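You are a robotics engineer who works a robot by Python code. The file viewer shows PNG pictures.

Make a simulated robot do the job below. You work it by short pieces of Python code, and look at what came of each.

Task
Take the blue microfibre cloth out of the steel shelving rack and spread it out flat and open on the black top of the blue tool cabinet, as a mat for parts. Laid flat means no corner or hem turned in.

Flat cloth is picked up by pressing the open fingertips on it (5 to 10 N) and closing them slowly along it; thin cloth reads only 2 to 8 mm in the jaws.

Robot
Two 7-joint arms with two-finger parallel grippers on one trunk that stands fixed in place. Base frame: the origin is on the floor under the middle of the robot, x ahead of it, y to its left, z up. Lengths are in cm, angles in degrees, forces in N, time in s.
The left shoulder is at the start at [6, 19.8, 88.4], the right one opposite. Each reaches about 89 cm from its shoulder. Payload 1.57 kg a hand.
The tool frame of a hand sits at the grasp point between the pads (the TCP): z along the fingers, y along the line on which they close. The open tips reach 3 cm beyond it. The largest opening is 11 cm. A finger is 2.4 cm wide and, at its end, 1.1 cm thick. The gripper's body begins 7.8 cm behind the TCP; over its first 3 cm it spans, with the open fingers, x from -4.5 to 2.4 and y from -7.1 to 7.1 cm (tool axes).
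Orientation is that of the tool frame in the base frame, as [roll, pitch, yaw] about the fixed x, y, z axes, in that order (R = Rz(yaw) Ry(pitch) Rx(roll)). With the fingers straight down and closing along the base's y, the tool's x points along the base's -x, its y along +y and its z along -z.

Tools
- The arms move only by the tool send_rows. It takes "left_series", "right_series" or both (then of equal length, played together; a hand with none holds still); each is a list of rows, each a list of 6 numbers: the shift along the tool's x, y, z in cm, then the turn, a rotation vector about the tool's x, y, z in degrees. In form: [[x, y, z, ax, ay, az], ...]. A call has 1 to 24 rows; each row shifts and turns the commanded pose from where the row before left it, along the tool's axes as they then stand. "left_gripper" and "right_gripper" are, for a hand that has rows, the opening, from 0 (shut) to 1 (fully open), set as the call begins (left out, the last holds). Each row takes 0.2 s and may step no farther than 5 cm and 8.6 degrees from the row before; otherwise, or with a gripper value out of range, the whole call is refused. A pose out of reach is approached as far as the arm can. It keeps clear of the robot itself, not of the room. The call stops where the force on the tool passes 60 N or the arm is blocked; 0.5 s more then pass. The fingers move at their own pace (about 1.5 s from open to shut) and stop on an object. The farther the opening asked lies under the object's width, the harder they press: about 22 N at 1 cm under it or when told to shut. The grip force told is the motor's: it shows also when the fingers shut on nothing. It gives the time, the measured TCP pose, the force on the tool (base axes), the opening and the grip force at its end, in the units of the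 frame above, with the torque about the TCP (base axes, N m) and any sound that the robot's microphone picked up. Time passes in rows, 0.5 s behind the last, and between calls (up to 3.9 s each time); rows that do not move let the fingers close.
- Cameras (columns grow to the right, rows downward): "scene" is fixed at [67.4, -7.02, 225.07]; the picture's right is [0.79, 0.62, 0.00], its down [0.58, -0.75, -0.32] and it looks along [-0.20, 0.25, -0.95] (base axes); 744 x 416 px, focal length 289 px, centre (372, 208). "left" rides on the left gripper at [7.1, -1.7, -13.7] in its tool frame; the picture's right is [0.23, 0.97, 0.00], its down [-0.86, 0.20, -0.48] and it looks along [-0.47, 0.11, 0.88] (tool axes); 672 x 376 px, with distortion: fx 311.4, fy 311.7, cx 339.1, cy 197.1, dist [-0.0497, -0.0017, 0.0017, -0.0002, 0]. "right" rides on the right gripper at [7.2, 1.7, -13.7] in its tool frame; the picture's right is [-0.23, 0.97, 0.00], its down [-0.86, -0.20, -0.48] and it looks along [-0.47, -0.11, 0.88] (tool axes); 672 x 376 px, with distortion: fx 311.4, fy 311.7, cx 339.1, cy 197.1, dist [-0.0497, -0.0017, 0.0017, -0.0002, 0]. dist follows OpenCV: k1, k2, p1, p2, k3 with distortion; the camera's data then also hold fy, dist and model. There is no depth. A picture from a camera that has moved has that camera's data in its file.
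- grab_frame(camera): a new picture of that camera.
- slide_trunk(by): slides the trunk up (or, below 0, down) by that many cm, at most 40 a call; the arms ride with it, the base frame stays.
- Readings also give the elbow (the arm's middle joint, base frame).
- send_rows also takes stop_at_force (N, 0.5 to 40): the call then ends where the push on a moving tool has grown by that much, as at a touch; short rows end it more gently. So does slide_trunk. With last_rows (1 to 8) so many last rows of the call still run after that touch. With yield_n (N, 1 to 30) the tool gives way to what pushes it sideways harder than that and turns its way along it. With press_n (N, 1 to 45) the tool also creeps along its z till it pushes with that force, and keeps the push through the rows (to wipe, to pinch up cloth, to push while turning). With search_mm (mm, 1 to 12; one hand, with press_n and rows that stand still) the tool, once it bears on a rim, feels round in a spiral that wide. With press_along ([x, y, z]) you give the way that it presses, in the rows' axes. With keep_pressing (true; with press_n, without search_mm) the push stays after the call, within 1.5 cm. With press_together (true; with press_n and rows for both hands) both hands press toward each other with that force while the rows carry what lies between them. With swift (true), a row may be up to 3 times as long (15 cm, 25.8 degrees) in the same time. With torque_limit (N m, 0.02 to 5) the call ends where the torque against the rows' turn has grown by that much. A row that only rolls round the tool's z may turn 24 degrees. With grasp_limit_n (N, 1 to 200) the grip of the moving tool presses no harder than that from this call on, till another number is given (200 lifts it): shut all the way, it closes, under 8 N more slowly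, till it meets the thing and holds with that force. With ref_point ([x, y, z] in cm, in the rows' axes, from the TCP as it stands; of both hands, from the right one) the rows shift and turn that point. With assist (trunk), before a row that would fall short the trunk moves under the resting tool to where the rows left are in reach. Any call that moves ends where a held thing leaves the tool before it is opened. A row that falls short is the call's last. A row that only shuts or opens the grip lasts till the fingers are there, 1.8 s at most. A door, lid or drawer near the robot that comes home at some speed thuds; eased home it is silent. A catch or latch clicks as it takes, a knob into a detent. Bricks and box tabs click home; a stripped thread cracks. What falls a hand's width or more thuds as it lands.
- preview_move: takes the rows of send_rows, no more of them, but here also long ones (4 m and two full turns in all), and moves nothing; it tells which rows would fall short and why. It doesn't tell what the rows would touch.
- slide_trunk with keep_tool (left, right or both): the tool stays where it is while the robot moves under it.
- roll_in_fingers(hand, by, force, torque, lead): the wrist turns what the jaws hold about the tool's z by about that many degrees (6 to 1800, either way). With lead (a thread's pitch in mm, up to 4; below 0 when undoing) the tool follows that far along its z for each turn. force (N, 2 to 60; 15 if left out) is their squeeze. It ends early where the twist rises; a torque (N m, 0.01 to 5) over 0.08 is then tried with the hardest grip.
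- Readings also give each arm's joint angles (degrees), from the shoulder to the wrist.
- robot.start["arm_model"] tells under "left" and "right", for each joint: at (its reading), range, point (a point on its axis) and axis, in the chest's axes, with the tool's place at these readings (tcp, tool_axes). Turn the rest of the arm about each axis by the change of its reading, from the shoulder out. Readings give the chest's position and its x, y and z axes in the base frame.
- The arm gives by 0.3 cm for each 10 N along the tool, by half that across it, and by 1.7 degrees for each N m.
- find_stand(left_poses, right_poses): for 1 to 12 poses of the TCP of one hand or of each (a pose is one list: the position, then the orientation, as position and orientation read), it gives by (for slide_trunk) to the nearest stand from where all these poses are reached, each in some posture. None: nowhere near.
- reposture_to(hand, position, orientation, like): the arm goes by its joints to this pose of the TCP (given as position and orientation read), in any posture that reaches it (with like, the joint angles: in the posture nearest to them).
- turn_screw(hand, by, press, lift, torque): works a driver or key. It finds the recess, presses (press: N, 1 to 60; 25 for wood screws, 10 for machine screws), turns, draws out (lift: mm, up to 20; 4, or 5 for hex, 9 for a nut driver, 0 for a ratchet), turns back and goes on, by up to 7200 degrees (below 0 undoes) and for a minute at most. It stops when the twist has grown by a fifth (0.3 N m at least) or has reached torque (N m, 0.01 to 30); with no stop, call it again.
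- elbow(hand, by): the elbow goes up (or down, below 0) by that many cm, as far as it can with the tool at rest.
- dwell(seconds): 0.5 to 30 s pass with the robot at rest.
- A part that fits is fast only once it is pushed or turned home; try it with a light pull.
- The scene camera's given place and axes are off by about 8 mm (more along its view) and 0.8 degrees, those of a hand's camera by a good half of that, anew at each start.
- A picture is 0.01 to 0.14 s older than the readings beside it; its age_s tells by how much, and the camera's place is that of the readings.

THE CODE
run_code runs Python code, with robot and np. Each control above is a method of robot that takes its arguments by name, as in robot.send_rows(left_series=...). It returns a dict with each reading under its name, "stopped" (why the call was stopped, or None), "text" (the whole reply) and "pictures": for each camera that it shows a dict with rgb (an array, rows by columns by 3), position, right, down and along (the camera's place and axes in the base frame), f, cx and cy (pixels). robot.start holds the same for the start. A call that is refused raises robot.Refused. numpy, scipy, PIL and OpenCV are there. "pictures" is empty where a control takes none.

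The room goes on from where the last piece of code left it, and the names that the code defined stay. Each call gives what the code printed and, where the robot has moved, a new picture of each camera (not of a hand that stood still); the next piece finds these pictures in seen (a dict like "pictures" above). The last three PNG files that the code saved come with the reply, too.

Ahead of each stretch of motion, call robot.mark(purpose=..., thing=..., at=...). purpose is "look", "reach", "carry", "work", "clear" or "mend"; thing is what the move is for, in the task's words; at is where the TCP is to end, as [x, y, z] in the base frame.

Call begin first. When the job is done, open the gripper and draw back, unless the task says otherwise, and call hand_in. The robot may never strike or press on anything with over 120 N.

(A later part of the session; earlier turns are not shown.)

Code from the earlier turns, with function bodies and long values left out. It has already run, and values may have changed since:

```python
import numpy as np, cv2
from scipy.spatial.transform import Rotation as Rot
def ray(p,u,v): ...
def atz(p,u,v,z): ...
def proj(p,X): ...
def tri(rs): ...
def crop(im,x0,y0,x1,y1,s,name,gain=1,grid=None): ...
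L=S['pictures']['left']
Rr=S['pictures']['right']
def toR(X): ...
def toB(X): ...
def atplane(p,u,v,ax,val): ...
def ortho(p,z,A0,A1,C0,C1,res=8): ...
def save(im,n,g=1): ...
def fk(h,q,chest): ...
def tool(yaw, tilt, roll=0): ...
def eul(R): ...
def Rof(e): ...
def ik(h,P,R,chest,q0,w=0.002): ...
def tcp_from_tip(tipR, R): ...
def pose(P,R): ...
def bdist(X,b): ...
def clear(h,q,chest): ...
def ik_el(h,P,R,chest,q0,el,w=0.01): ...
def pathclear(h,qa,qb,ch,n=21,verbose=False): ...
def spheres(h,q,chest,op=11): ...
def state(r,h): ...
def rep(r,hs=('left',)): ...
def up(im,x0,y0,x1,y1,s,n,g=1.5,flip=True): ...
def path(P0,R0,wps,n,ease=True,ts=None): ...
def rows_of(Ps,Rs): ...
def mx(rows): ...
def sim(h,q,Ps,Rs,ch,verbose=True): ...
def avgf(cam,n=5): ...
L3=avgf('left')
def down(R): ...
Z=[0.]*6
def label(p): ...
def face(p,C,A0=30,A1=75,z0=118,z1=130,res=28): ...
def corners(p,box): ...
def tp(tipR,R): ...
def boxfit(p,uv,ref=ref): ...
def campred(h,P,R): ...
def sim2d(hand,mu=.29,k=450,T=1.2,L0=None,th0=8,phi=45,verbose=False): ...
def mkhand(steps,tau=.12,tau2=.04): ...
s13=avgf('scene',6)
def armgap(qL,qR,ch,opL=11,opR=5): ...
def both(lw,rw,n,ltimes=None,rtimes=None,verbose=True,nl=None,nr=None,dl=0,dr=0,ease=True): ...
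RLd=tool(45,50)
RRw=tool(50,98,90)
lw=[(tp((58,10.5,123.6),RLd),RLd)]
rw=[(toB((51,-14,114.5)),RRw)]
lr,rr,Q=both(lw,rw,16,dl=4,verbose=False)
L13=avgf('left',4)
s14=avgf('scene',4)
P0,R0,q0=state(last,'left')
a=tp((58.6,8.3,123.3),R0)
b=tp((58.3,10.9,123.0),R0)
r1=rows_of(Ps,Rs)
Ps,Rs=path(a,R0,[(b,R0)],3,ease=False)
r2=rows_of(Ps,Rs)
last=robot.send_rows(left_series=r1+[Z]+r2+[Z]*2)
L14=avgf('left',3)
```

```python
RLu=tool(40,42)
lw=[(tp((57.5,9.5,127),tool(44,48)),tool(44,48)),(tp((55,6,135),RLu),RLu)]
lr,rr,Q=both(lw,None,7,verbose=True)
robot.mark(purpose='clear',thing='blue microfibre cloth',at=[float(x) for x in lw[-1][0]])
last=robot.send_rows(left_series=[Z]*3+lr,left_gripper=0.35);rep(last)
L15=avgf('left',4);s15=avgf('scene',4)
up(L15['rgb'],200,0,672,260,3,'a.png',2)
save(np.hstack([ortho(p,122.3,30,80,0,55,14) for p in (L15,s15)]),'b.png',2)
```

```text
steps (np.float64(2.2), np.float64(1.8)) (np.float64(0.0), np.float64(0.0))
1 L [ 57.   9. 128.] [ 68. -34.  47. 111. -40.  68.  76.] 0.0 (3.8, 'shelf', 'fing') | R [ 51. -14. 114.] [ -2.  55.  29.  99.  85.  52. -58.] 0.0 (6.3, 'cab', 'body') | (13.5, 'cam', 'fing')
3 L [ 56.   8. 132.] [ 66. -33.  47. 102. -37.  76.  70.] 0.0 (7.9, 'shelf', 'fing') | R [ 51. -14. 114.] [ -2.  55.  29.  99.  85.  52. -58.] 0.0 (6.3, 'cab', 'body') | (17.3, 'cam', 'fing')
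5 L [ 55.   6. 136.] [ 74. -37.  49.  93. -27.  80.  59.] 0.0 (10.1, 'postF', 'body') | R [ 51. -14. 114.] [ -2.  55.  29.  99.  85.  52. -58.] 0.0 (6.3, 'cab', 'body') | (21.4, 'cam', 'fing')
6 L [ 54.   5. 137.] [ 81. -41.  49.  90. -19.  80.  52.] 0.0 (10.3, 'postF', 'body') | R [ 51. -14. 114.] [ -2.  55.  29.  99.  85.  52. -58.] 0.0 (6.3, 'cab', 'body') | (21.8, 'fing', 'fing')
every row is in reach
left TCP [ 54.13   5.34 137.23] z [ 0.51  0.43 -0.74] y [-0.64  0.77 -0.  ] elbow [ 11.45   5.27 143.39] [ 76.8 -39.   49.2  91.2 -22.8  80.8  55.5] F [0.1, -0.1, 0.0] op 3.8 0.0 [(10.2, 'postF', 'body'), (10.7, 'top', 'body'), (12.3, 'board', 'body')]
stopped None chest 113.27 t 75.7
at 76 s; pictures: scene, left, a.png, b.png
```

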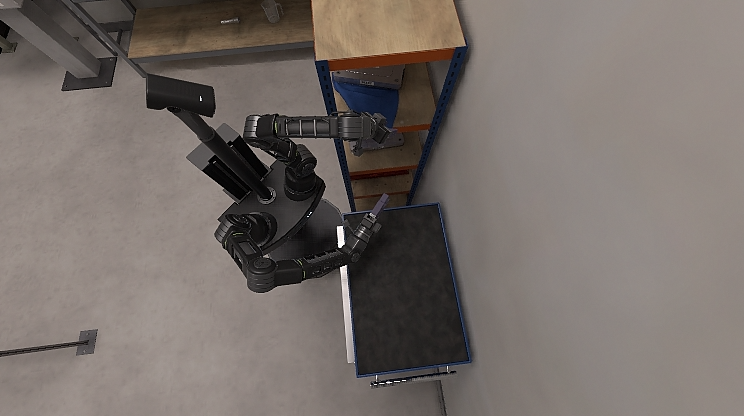

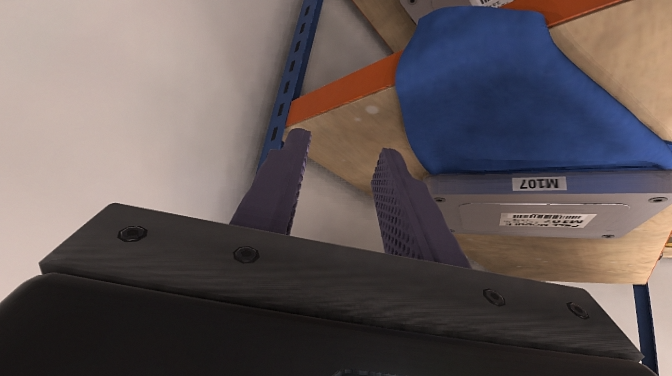

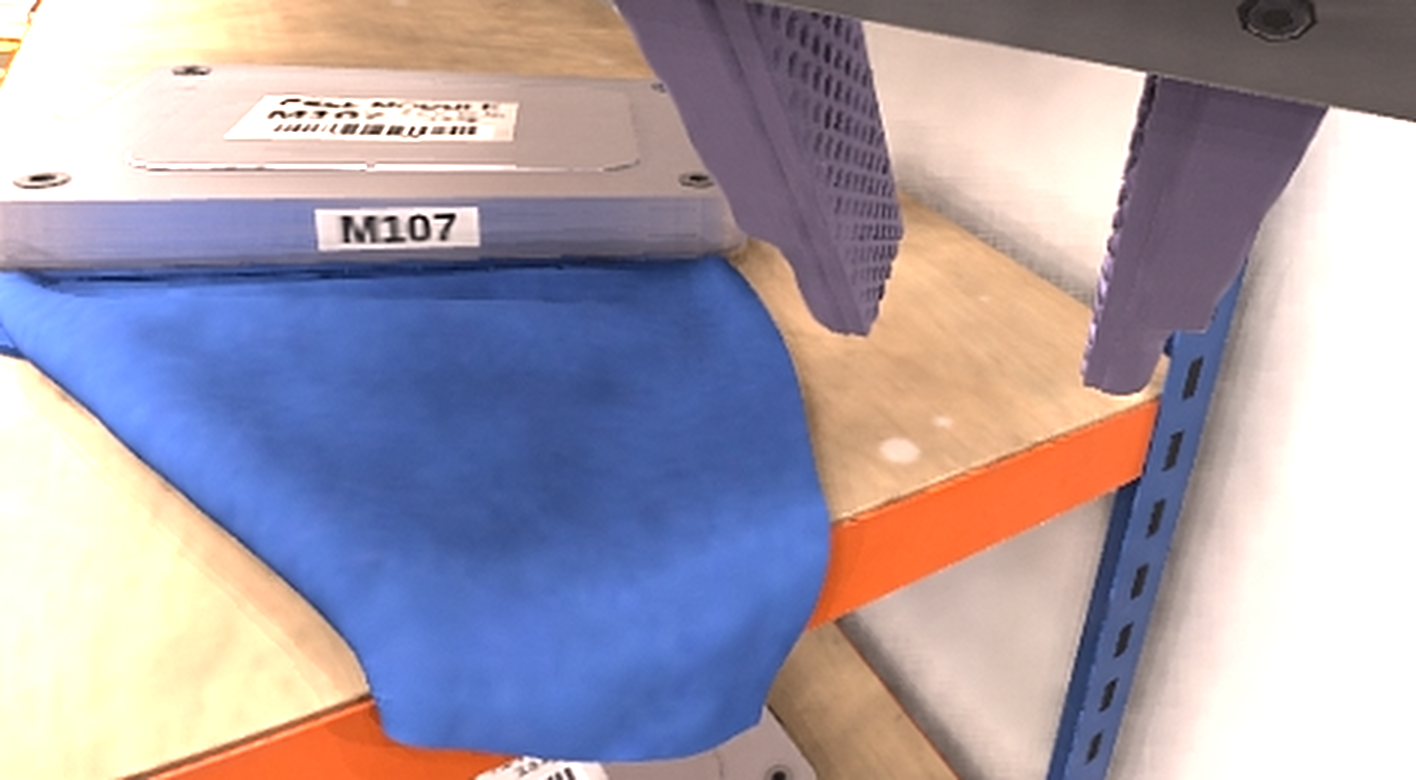

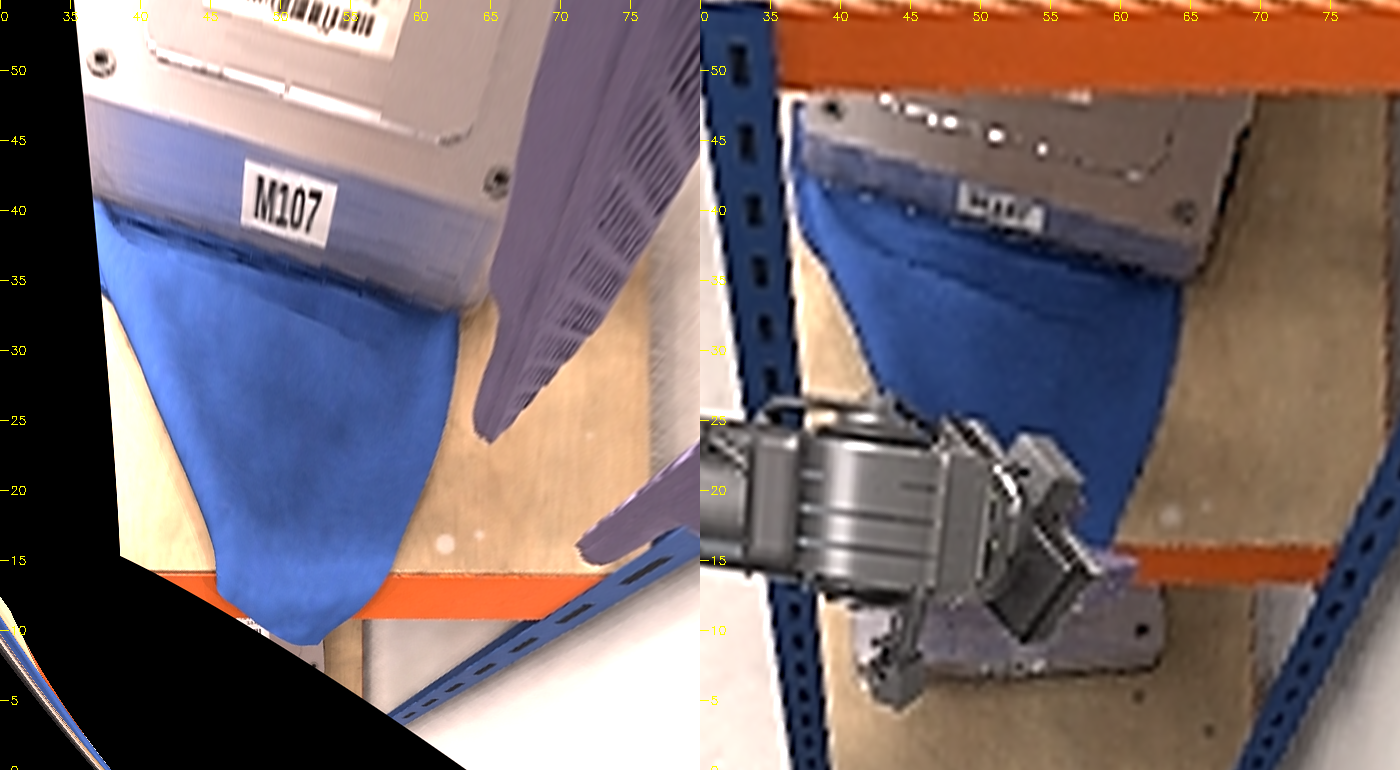

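```python
for z in (121,120,119,118,117): print(z,atplane(L15,418.5,21,2,z))
print('edge crossing',atplane(L15,395.5,86,2,122))
RRg=tool(58,114,90)
tipR=np.array([57.5,12.3,120.2]);PRg=toB(tipR)-RRg@[0,0,3]
rw=[(PRg-RRg[:,2]*7,RRg)]
lr,rr,Q=both(None,rw,9)
robot.mark(purpose='reach',thing='blue microfibre cloth',at=[float(x) for x in PRg])
last=robot.send_rows(right_series=rr);rep(last,('left','right'))
R7=avgf('right',4);L16=avgf('left',3)
crop(R7['rgb'].clip(0,255).astype(np.uint8),230,0,470,200,5,'a.png',2,10)
```

```text
121 [ 53.31  10.06 121.  ]
120 [ 53.73  10.76 120.  ]
119 [ 54.15  11.46 119.  ]
118 [ 54.57  12.16 118.  ]
117 [ 54.99  12.86 117.  ]
edge crossing [ 57.97  14.58 122.  ]
steps (np.float64(0.0), np.float64(0.0)) (np.float64(2.4), np.float64(2.3))
1 L [ 54.   5. 137.] [ 80. -41.  49.  91. -19.  80.  53.] 0.0 (10.2, 'postF', 'body') | R [ 51. -11. 115.] [ -4.  58.  31.  98.  88.  52. -61.] 0.0 (5.9, 'cab', 'body') | (19.4, 'fing', 'fing')
3 L [ 54.   5. 137.] [ 80. -41.  49.  91. -19.  80.  53.] 0.0 (10.2, 'postF', 'body') | R [ 52.  -6. 115.] [ -7.  63.  34.  97.  91.  52. -67.] 0.0 (5.3, 'cab', 'body') | (16.4, 'fing', 'fing')
5 L [ 54.   5. 137.] [ 80. -41.  49.  91. -19.  80.  53.] 0.0 (10.2, 'postF', 'body') | R [ 52.  -1. 116.] [-11.  69.  36.  94.  94.  53. -71.] 0.0 (4.4, 'cab', 'wrist') | (14.1, 'fing', 'fing')
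7 L [ 54.   5. 137.] [ 80. -41.  49.  91. -19.  80.  53.] 0.0 (10.2, 'postF', 'body') | R [ 53.   3. 116.] [-15.  75.  38.  90.  95.  54. -74.] 0.0 (3.2, 'cab', 'wrist') | (13.0, 'fing', 'fing')
8 L [ 54.   5. 137.] [ 80. -41.  49.  91. -19.  80.  53.] 0.0 (10.2, 'postF', 'body') | R [ 53.   5. 116.] [-17.  77.  39.  88.  96.  54. -74.] 0.0 (3.0, 'cab', 'wrist') | (12.7, 'fing', 'fing')
every row is in reach
left TCP [ 54.25   5.57 137.17] z [ 0.51  0.43 -0.74] y [-0.64  0.77 -0.  ] elbow [ 11.45   5.27 143.39] [ 76.8 -39.   49.2  91.3 -22.8  80.7  55.6] F [0.9, -0.3, -1.1] op 3.8 0.2 [(10.2, 'postF', 'body'), (10.7, 'top', 'body'), (12.2, 'board', 'body')]
right TCP [ 52.86   4.68 116.13] z [0.49 0.77 0.41] y [-0.22 -0.34  0.91] elbow [ 16.65 -32.6  121.32] [-16.1  77.1  39.6  88.2  95.4  53.8 -74.9] F [0.0, 1.1, 0.5] op 4.97 0.0 [(3.1, 'cab', 'wrist'), (7.6, 'hand', 'wrist'), (8.4, 'shelf', 'fing')]
stopped None chest 113.42 t 77.9
at 78 s; pictures: scene, right, a.png
```

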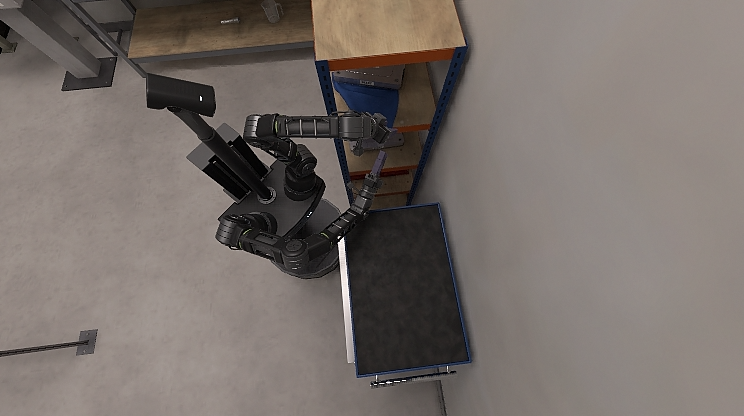

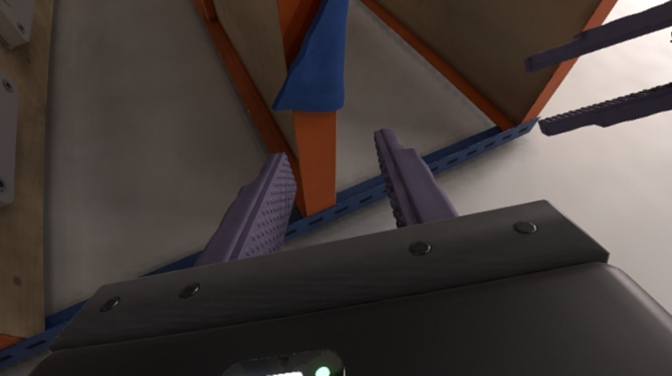

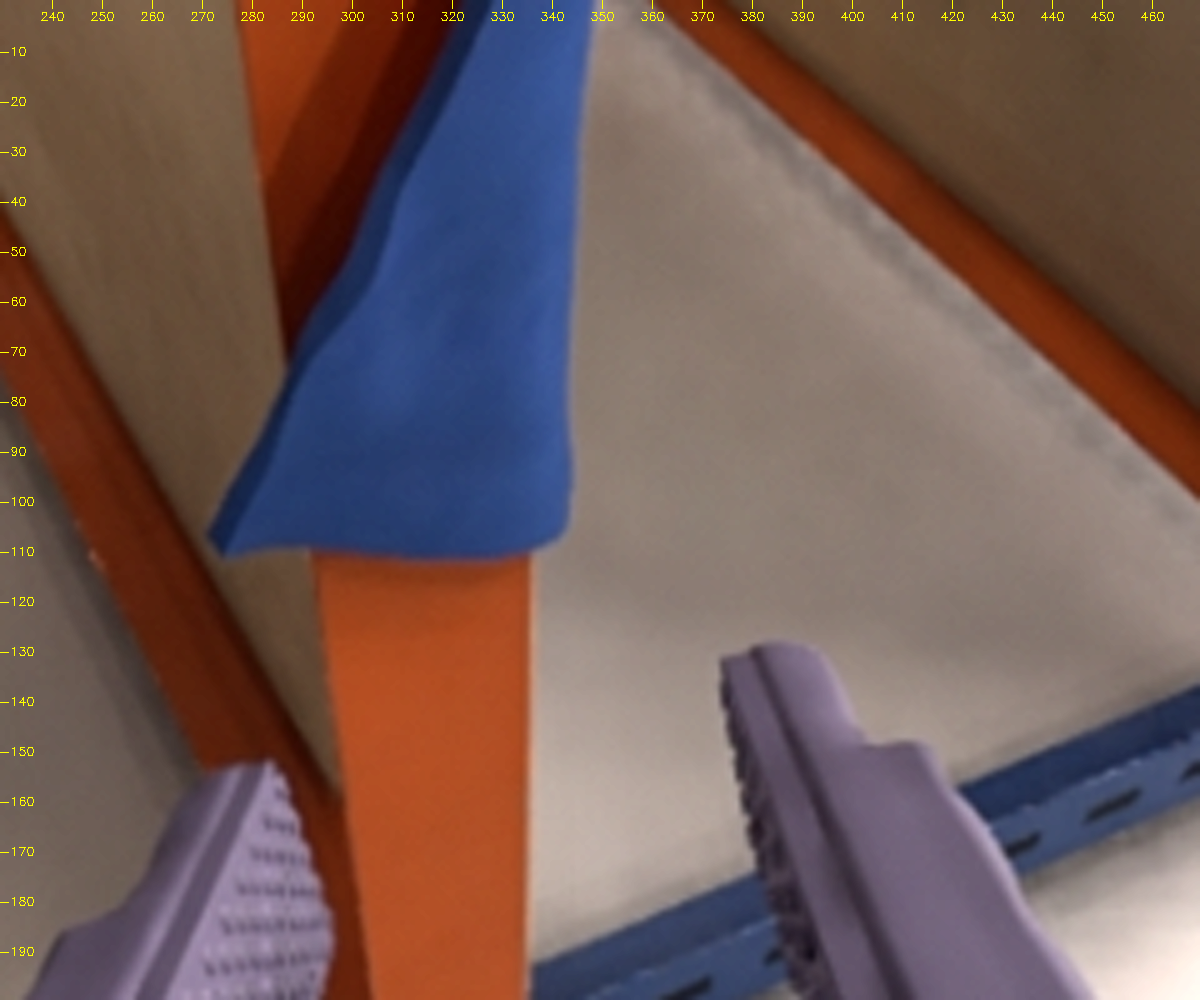

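```python
X,e=tri([ray(R7,274.5,111),ray(L15,418.5,21)]);print('F',toR(X),e)
for C in (13.8,14.5,15.2):print(C,'beam top',atplane(R7,336,112,1,C),atplane(R7,335,190,1,C),'beam low',atplane(R7,292.5,112,1,C),atplane(R7,303,190,1,C),atplane(R7,277,0,1,C))
for C in (13.8,14.5,15.2):print(C,'L beam',atplane(L15,395,86,1,C),atplane(L15,401,52,1,C))
P0,R0,q0=state(last,'right')
print(proj(R7,P0+R0@[1.2,2.5,2.2]),proj(R7,P0+R0@[1.2,-2.5,2.2]),proj(R7,P0+R0@[1.2,2.5,3]),proj(R7,P0+R0@[1.2,-2.5,3]))
Pl,Rl,_=state(last,'left')
print('left tips in right cam',proj(R7,Pl+Rl@[0,2.4,3]),proj(R7,Pl+Rl@[0,-2.4,3]))
print([atplane(R7,*q,1,12.).round(1) for q in [(274.5,111),(300,62),(310,33),(324,0)]])
```

```text
F [ 55.19  13.82 115.98] [np.float64(0.32710602718992693), np.float64(0.3271060271899361)]
13.8 beam top [ 56.77  13.8  120.76] [ 67.94  13.8  120.81] beam low [ 55.34  13.8  117.24] [ 65.51  13.8  117.23] [ 47.64  13.8  117.21]
14.5 beam top [ 57.5   14.5  121.13] [ 69.14  14.5  121.17] beam low [ 56.01  14.5  117.46] [ 66.61  14.5  117.44] [ 47.98  14.5  117.43]
15.2 beam top [ 58.22  15.2  121.49] [ 70.35  15.2  121.54] beam low [ 56.68  15.2  117.68] [ 67.71  15.2  117.66] [ 48.32  15.2  117.64]
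13.8 L beam [ 57.48  13.8  122.8 ] [ 57.21  13.8  118.79]
14.5 L beam [ 57.97  14.5  122.06] [ 57.69  14.5  117.91]
15.2 L beam [ 58.46  15.2  121.33] [ 58.17  15.2  117.03]
[[377.26 147.83]] [[288.2  167.51]] [[375.66 143.  ]] [[290.16 162.04]]
left tips in right cam [[528.88  75.16]] [[542.63 134.32]]
[array([ 53.1,  12. , 115.6]), array([ 50.3,  12. , 117.5]), array([ 48.8,  12. , 118.2]), array([ 47.3,  12. , 119. ])]
at 78 s; pictures: none, as the robot has not moved
```

```python
RRg=tool(42,110,150);print(toR(RRg.T))
op=5.5
def Pin(c,R,op): return toB(c)-R@np.array([1.8,-op/2,3.0])
P0,R0,q0=state(last,'right');print('inner corner now',toR(P0+R0@[1.8,-2.5,3]))
rw=[(Pin((54.2,11.5,114.6),tool(45,111,140),op),tool(45,111,140)),(Pin((55.0,15.3,114.8),RRg,op),RRg)]
lr,rr,Q=both(None,rw,12)
```

```text
[[-0.55  0.17  0.81]
 [ 0.45 -0.76  0.47]
 [ 0.7   0.63  0.34]]
inner corner now [ 53.36   8.82 115.06]
steps (np.float64(0.0), np.float64(0.0)) (np.float64(1.9), np.float64(5.4))
1 L [ 54.   6. 137.] [ 79. -40.  49.  91. -21.  80.  54.] 0.0 (10.1, 'postF', 'body') | R [ 53.   5. 116.] [-16.  78.  40.  89.  98.  53. -72.] 0.0 (2.5, 'cab', 'wrist') | (13.1, 'fing', 'fing')
3 L [ 54.   6. 137.] [ 79. -40.  49.  91. -21.  80.  54.] 0.0 (10.1, 'postF', 'body') | R [ 53.   5. 115.] [-15.  79.  42.  91. 101.  51. -66.] 0.0 (2.1, 'cab', 'wrist') | (13.7, 'fing', 'fing')
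5 L [ 54.   6. 137.] [ 79. -40.  49.  91. -21.  80.  54.] 0.0 (10.1, 'postF', 'body') | R [ 53.   6. 115.] [-14.  80.  43.  92. 105.  49. -60.] 0.0 (1.9, 'cab', 'wrist') | (14.3, 'fing', 'fing')
7 L [ 54.   6. 137.] [ 79. -40.  49.  91. -21.  80.  54.] 0.0 (10.1, 'postF', 'body') | R [ 54.   6. 114.] [-15.  82.  45.  93. 110.  47. -55.] 0.0 (1.9, 'cab', 'wrist') | (15.2, 'fing', 'fing')
9 L [ 54.   6. 137.] [ 79. -40.  49.  91. -21.  80.  54.] 0.0 (10.1, 'postF', 'body') | R [ 55.   8. 114.] [-16.  85.  48.  92. 116.  45. -53.] 0.0 (2.3, 'cab', 'wrist') | (16.2, 'fing', 'fing')
11 L [ 54.   6. 137.] [ 79. -40.  49.  91. -21.  80.  54.] 0.0 (10.1, 'postF', 'body') | R [ 55.  11. 114.] [-19.  88.  50.  90. 123.  44. -54.] 0.0 (4.2, 'cab', 'wrist') | (15.5, 'upper', 'wrist')
every row is in reach
at 78 s; pictures: scene
```

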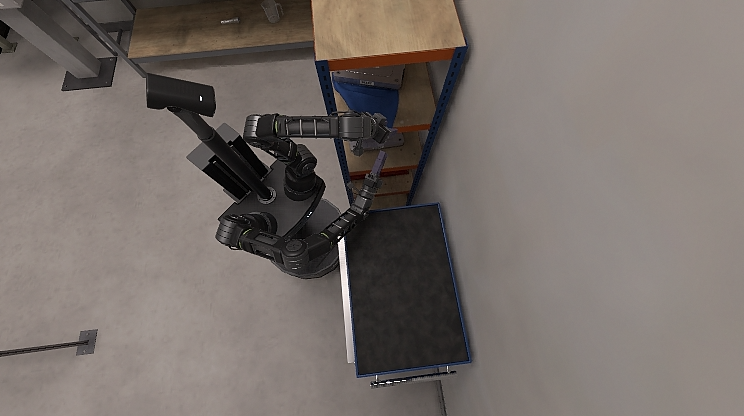

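```python
RRg=tool(42,107,150);Rm=tool(45,106,138)
rw=[(Pin((54.2,11.5,114.6),Rm,op),Rm),(Pin((55.0,15.3,114.8),RRg,op),RRg)]
lr,rr,Q=both(None,rw,12,verbose=False);print(min(clear('right',q[0],113.4)[0] for q in Q['right']))
robot.mark(purpose='reach',thing='blue microfibre cloth',at=[float(x) for x in rw[-1][0]])
last=robot.send_rows(right_series=rr,right_gripper=0.5);rep(last,('right',))
R8=avgf('right',4);L17=avgf('left',3)
crop(R8['rgb'].clip(0,255).astype(np.uint8),200,30,440,230,5,'a.png',2,10)
crop(L17['rgb'].clip(0,255).astype(np.uint8),340,0,560,120,5,'b.png',2,10)
```

```text
(2.9, 'cab', 'wrist')
right TCP [ 55.15  11.02 113.98] z [0.71 0.64 0.3 ] y [ 0.47 -0.74  0.48] elbow [ 18.51 -29.42 118.54] [-20.   84.3  48.9  92.1 126.8  42.5 -53.7] F [0.2, 0.2, 0.2] op 5.46 0.1 [(4.7, 'shelf', 'fing'), (5.3, 'cab', 'wrist'), (7.7, 'postF', 'body')]
stopped None chest 113.43 t 81.4
at 81 s; pictures: scene, right, a.png, b.png
```

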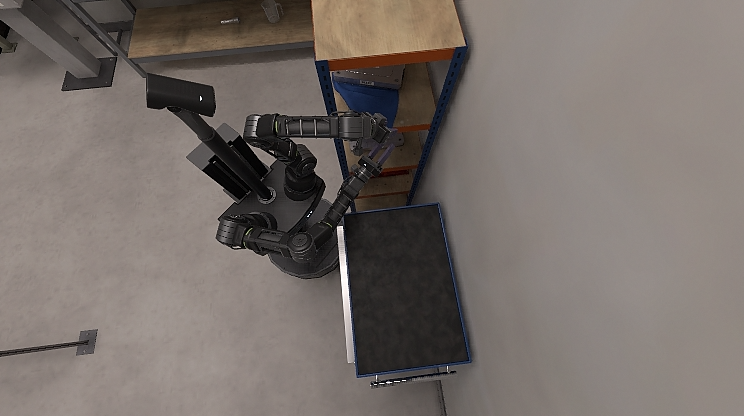

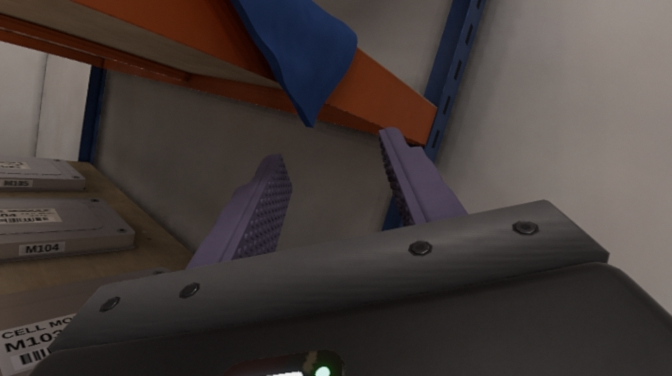

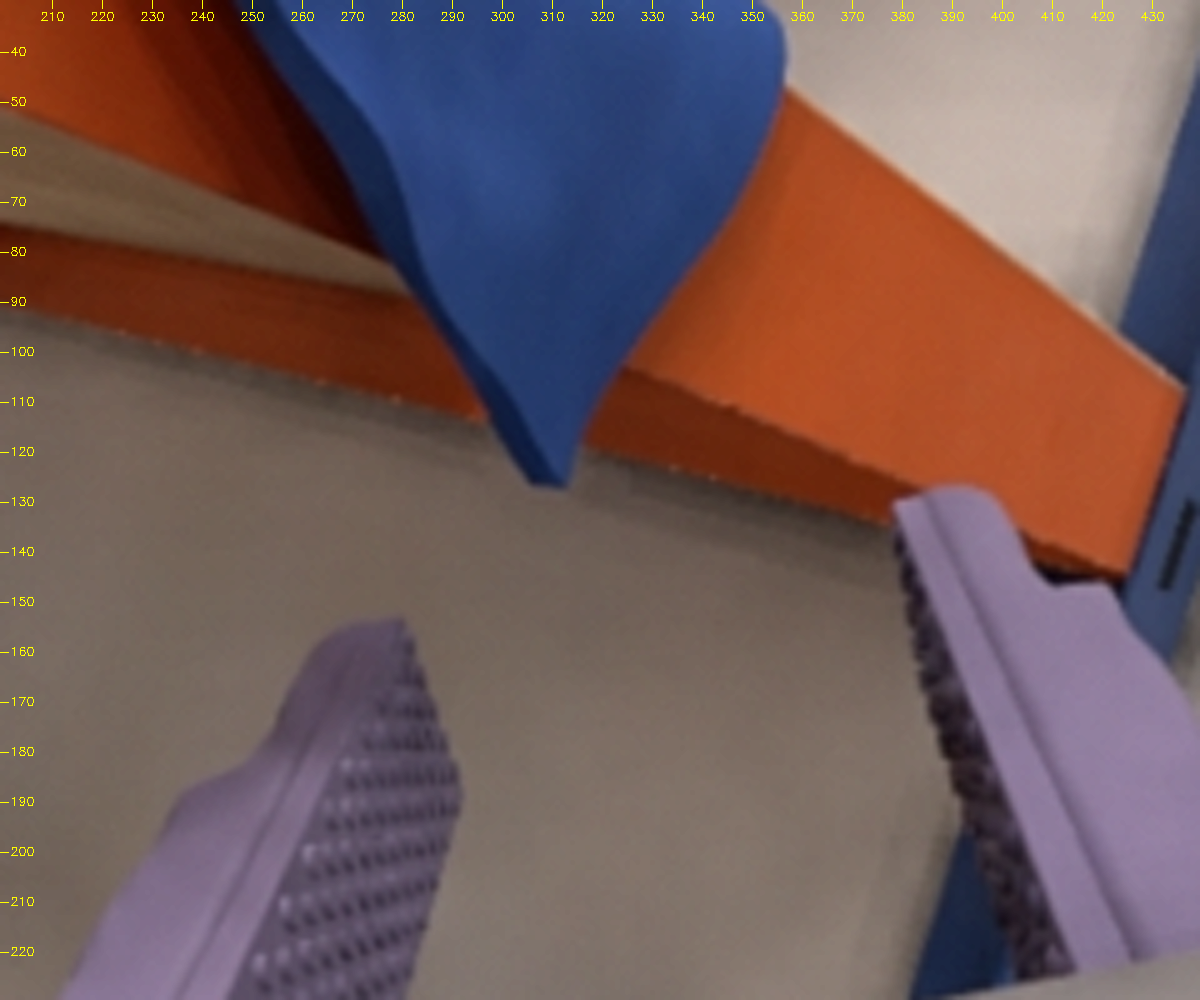

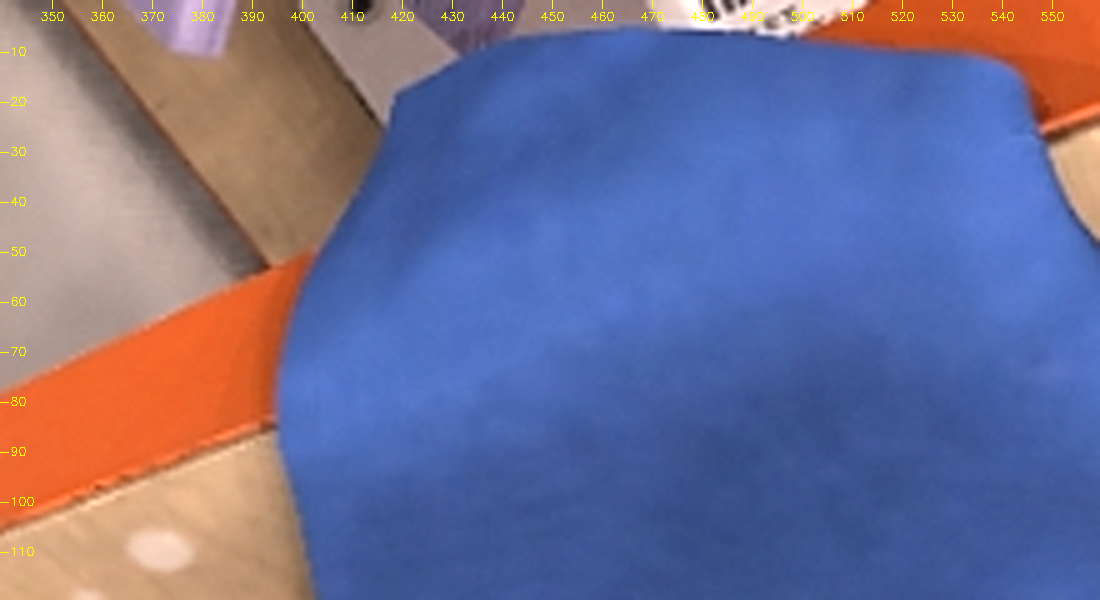

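```python
X,e=tri([ray(R7,273,108.5),ray(R8,309,127)]);print('F (right-right)',toR(X),e)
X2,e=tri([ray(L17,418.7,18.7),ray(R8,313,127)]);print('F (left-right)',toR(X2),e)
P0,R0,q0=state(last,'right')
def intool(p,P,R,u,v,ax,val):
    o,d=ray(p,u,v);o=R.T@(o-P);d=R.T@d;return o+d*(val-o[ax])/d[ax]
print('inner top corner',intool(R8,P0,R0,280.5,153.5,2,3),'lower',intool(R8,P0,R0,292,189,2,3),'outer',intool(R8,P0,R0,378.5,130,2,3))
print('F in tool',R0.T@(X-P0),R0.T@(X2-P0))
for C in (14,14.8,15.5):print(C,atplane(R8,325,103,1,C),atplane(R8,425,145,1,C),atplane(R8,357,47,1,C))
print('outer finger in left cam',proj(L17,P0+R0@[1.8,2.75,3]),proj(L17,P0+R0@[1.8,3.85,3]))
```

```text
F (right-right) [ 57.74  17.05 116.82] [np.float64(0.28649992306025107), np.float64(0.286499923060263)]
F (left-right) [ 54.68  13.14 116.9 ] [np.float64(0.34632779477854253), np.float64(0.34632779477854253)]
inner top corner [ 1.99 -3.02  3.  ] lower [-0.32 -3.05  3.  ] outer [2.06 2.61 3.  ]
F in tool [ 2.19 -1.9   6.54] [ 3.08 -0.4   1.89]
14 [ 55.56  14.   118.4 ] [ 70.7   14.   118.43] [ 56.92  14.   121.93]
14.8 [ 56.47  14.8  118.51] [ 72.67  14.8  118.55] [ 57.93  14.8  122.29]
15.5 [ 57.27  15.5  118.6 ] [ 74.39  15.5  118.65] [ 58.81  15.5  122.6 ]
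outer finger in left cam [[383.12  25.7 ]] [[372.87  25.9 ]]
at 81 s; pictures: none, as the robot has not moved
```

```python
Pl3=np.array(L3['position']);
def toolof(p,h):
    s=1 if h=='left' else -1
    Ct=np.array([[.228*s,.9737,0],[-.855,.2*s,-.478],[-.465,.109*s,.878]]).T
    Cb=np.array([p['right'],p['down'],p['along']]).T
    R=Rot.from_matrix(Cb@np.linalg.inv(Ct)).as_matrix()
    o=np.array([7.1,-1.7,-13.7]) if h=='left' else np.array([7.2,1.7,-13.7])
    return np.array(p['position'])-R@o,R
Pa,Ra=toolof(L3,'left')
print('left fingers',intool(L3,Pa,Ra,295,128,2,3),intool(L3,Pa,Ra,397,151,2,3))
print('left open',intool(L,*toolof(L,'left'),243.5,116,2,3),intool(L,*toolof(L,'left'),443,161.5,2,3),intool(L,*toolof(L,'left'),428.5,196,2,3))
print('right open',intool(Rr,*toolof(Rr,'right'),233,164,2,3),intool(Rr,*toolof(Rr,'right'),429,119,2,3),intool(Rr,*toolof(Rr,'right'),248,198,2,3))
OFF={'left':np.array([-0.75,-0.15,0]),'right':np.array([-0.8,0.2,0])}
def cor(p,h):
    p=dict(p);p['position']=np.array(p['position'])+toolof(p,h)[1]@OFF[h];return p
X2,e=tri([ray(cor(L17,'left'),418.7,18.7),ray(cor(R8,'right'),313,127)]);print('F',toR(X2),e,R0.T@(X2-P0))
X3,e=tri([ray(cor(L17,'left'),418.7,18.7),ray(cor(R7,'right'),274.5,111)]);print('F',toR(X3),e)
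for C in (14.5,15,15.5):print(C,atplane(cor(R8,'right'),325,103,1,C),atplane(cor(R7,'right'),292.5,112,1,C),atplane(cor(L17,'left'),401,50,1,C),atplane(cor(L17,'left'),394,85,1,C))
print('inner corner',toR(P0+R0@[1.2,-2.73,3]))
```

```text
left fingers [ 1.89 -2.95  3.  ] [1.9  2.89 3.  ]
left open [ 1.92 -5.78  3.  ] [1.91 5.69 3.  ] [-0.42  5.68  3.  ]
right open [ 1.89 -5.87  3.  ] [1.93 5.46 3.  ] [-0.43 -5.83  3.  ]
F [ 55.79  13.79 116.42] [np.float64(0.030147703003562742), np.float64(0.030147703003553836)] [ 2.23 -0.59  2.94]
F [ 55.86  13.85 116.28] [np.float64(0.0021791236536859685), np.float64(0.0021791236536894618)]
14.5 [ 56.99  14.5  117.94] [ 57.12  14.5  117.8 ] [ 57.97  14.5  118.58] [ 58.35  14.5  122.76]
15 [ 57.56  15.   118.01] [ 57.59  15.   117.95] [ 58.31  15.   117.95] [ 58.7   15.   122.23]
15.5 [ 58.13  15.5  118.08] [ 58.07  15.5  118.11] [ 58.65  15.5  117.31] [ 59.05  15.5  121.7 ]
inner corner [ 55.36  15.21 114.56]
at 81 s; pictures: none, as the robot has not moved
```

```python
def Pin(c,R,op): return toB(c)-R@np.array([1.2,-op/2,3.0])
P0,R0,q0=state(last,'right')
Pa=Pin((56.0,15.4,116.6),RRg,5.46);Pb=Pin((56.8,14.9,117.4),RRg,5.46);Pc=Pin((57.0,13.9,118.2),RRg,5.46)
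Ps,Rs=path(P0,R0,[(Pa,RRg),(Pb,RRg),(Pc,RRg)],7);rr=rows_of(Ps,Rs)
robot.mark(purpose='reach',thing='blue microfibre cloth',at=[float(x) for x in Pc])
last=robot.send_rows(right_series=rr);rep(last,('right',))
R9=avgf('right',3);L18=avgf('left',3)
crop(R9['rgb'].clip(0,255).astype(np.uint8),200,30,440,230,5,'a.png',2,10)
crop(L18['rgb'].clip(0,255).astype(np.uint8),340,0,560,120,5,'b.png',2,10)
```

```text
right TCP [ 56.75   9.74 117.46] z [0.71 0.64 0.29] y [ 0.47 -0.74  0.47] elbow [ 18.2  -30.05 120.4 ] [-19.8  81.   50.7  89.6 126.   38.2 -49.5] F [0.2, -0.4, -0.9] op 5.46 0.2 [(1.2, 'shelf', 'fing'), (7.8, 'cab', 'wrist'), (9.9, 'postF', 'body')]
stopped None chest 113.43 t 83.3
at 83 s; pictures: scene, right, a.png, b.png
```

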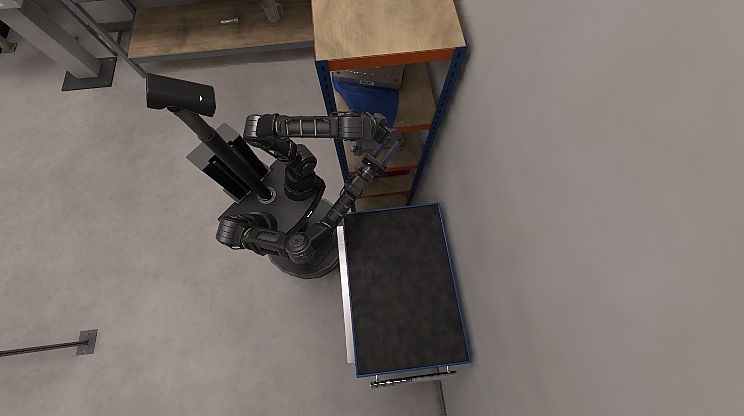

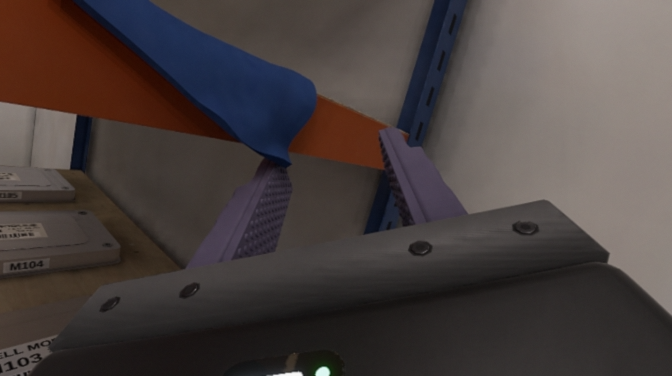

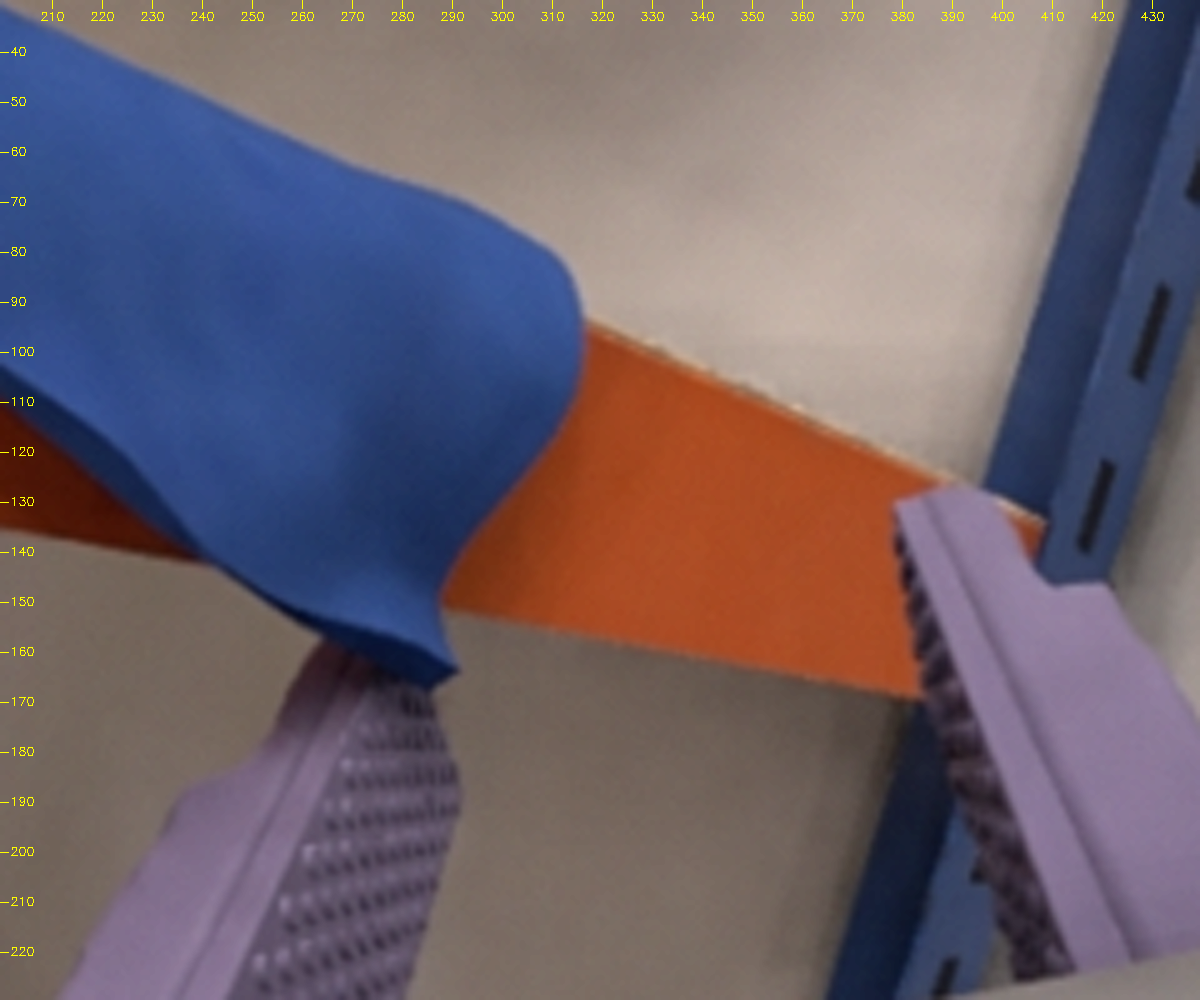

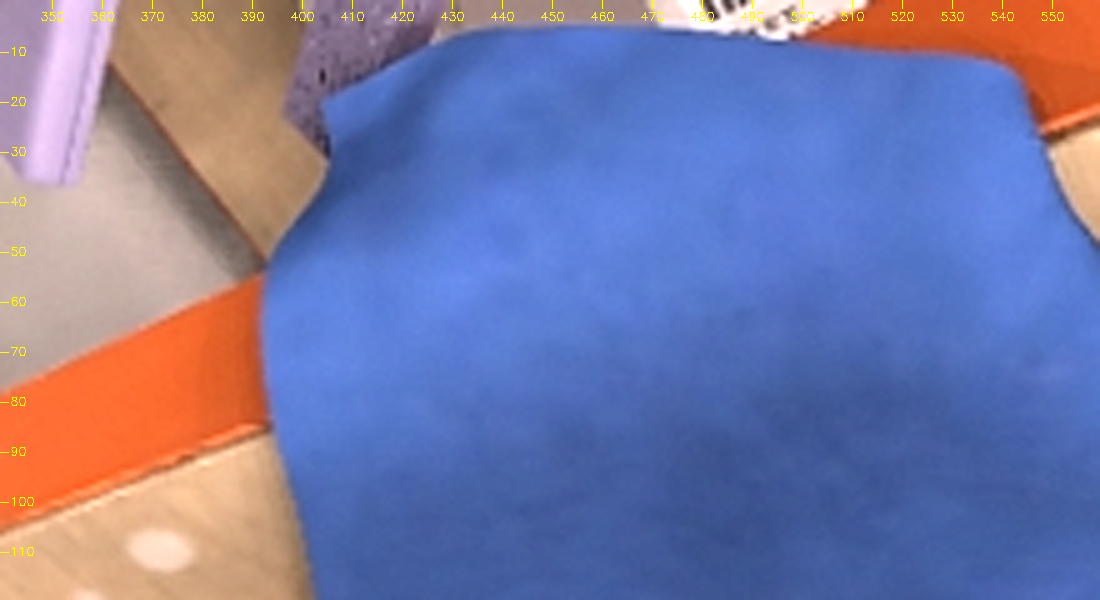

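```python
P0,R0,q0=state(last,'right')
Pd=Pin((57.4,13.8,119.9),RRg,5.46)
Ps,Rs=path(P0,R0,[(Pd,RRg)],3,ease=False);rr=rows_of(Ps,Rs)
robot.mark(purpose='reach',thing='blue microfibre cloth',at=[float(x) for x in Pd])
last=robot.send_rows(right_series=rr);rep(last,('right',))
R9=avgf('right',3);L18=avgf('left',3)
crop(R9['rgb'].clip(0,255).astype(np.uint8),200,60,440,260,5,'a.png',2,10)
crop(L18['rgb'].clip(0,255).astype(np.uint8),340,0,560,120,5,'b.png',2,10)
```

```text
right TCP [ 57.28   9.64 119.47] z [0.71 0.64 0.29] y [ 0.48 -0.74  0.48] elbow [ 18.   -30.2  121.51] [-20.4  79.   51.6  88.6 127.   35.9 -48.5] F [-0.9, -0.1, 0.0] op 5.46 0.1 [(-0.6, 'shelf', 'fing'), (9.8, 'cab', 'wrist'), (10.4, 'postF', 'body')]
stopped None chest 113.43 t 84.3
at 84 s; pictures: scene, right, a.png, b.png
```

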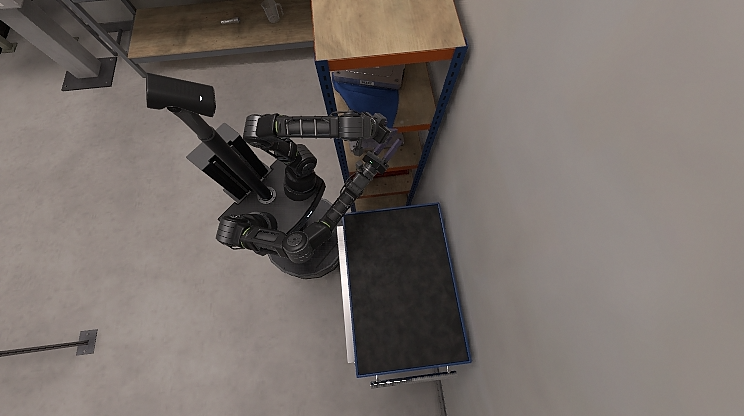

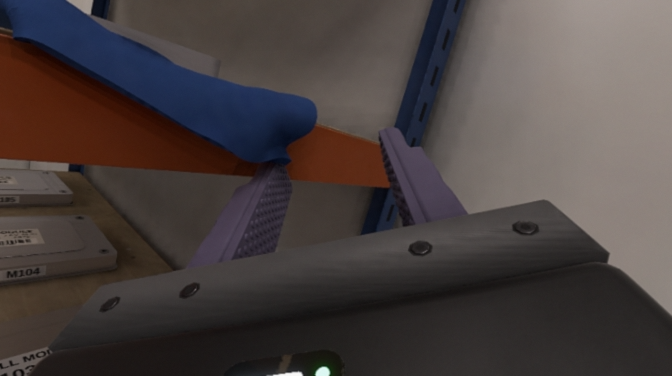

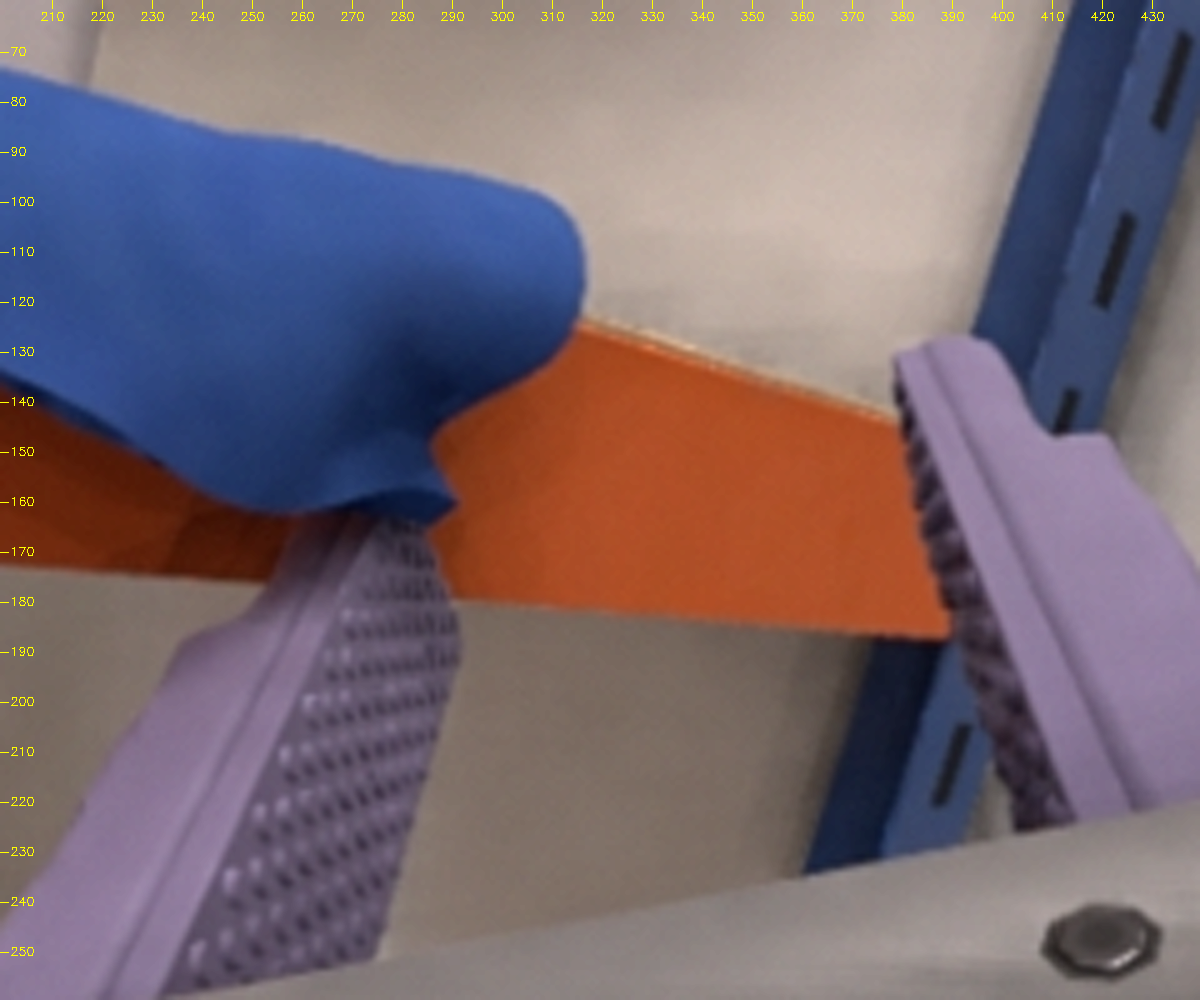

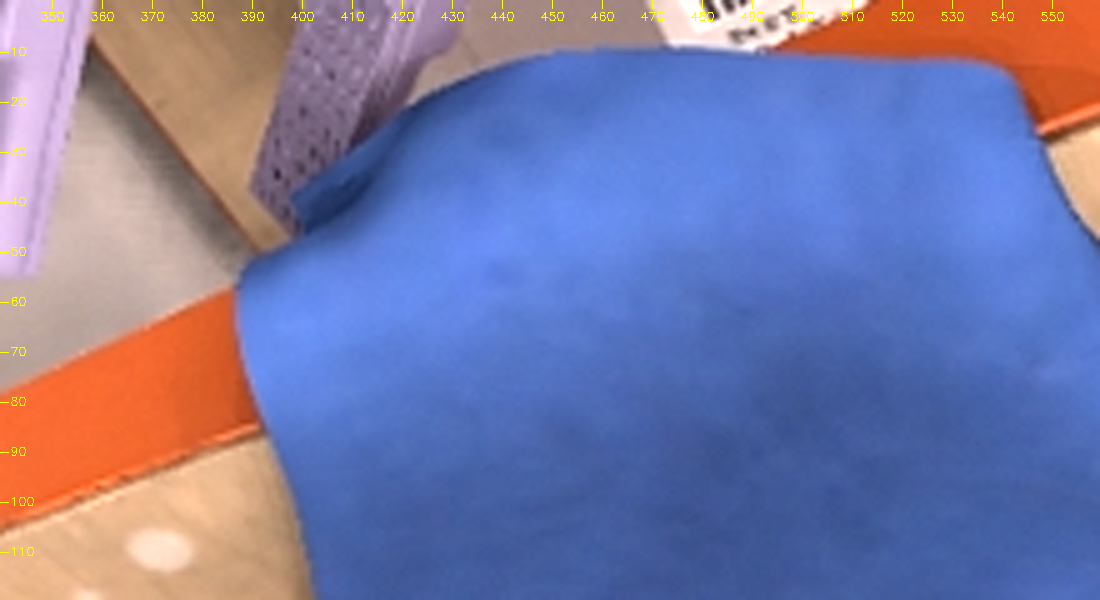

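```python
P0,R0,q0=state(last,'right')
Pd=Pin((57.5,12.6,118.3),RRg,2.0)
Ps,Rs=path(P0,R0,[(Pd,RRg)],4,ease=False);rr=[Z]+rows_of(Ps,Rs)
robot.mark(purpose='reach',thing='blue microfibre cloth',at=[float(x) for x in Pd])
last=robot.send_rows(right_series=rr,right_gripper=2/11);rep(last,('right',))
R9=avgf('right',3);L18=avgf('left',3)
crop(R9['rgb'].clip(0,255).astype(np.uint8),240,80,400,220,7,'a.png',2.3,10)
crop(L18['rgb'].clip(0,255).astype(np.uint8),350,0,470,80,9,'b.png',2,10)
```

```text
right TCP [ 56.41   9.73 116.87] z [0.71 0.63 0.3 ] y [ 0.46 -0.75  0.48] elbow [ 18.05 -30.35 119.74] [-19.4  81.3  50.6  90.8 127.1  39.3 -51.5] F [0.6, 0.2, 0.3] op 1.92 0.1 [(1.8, 'shelf', 'fing'), (7.2, 'cab', 'wrist'), (9.6, 'postF', 'body')]
stopped None chest 113.28 t 86.5
at 87 s; pictures: scene, right, a.png, b.png
```

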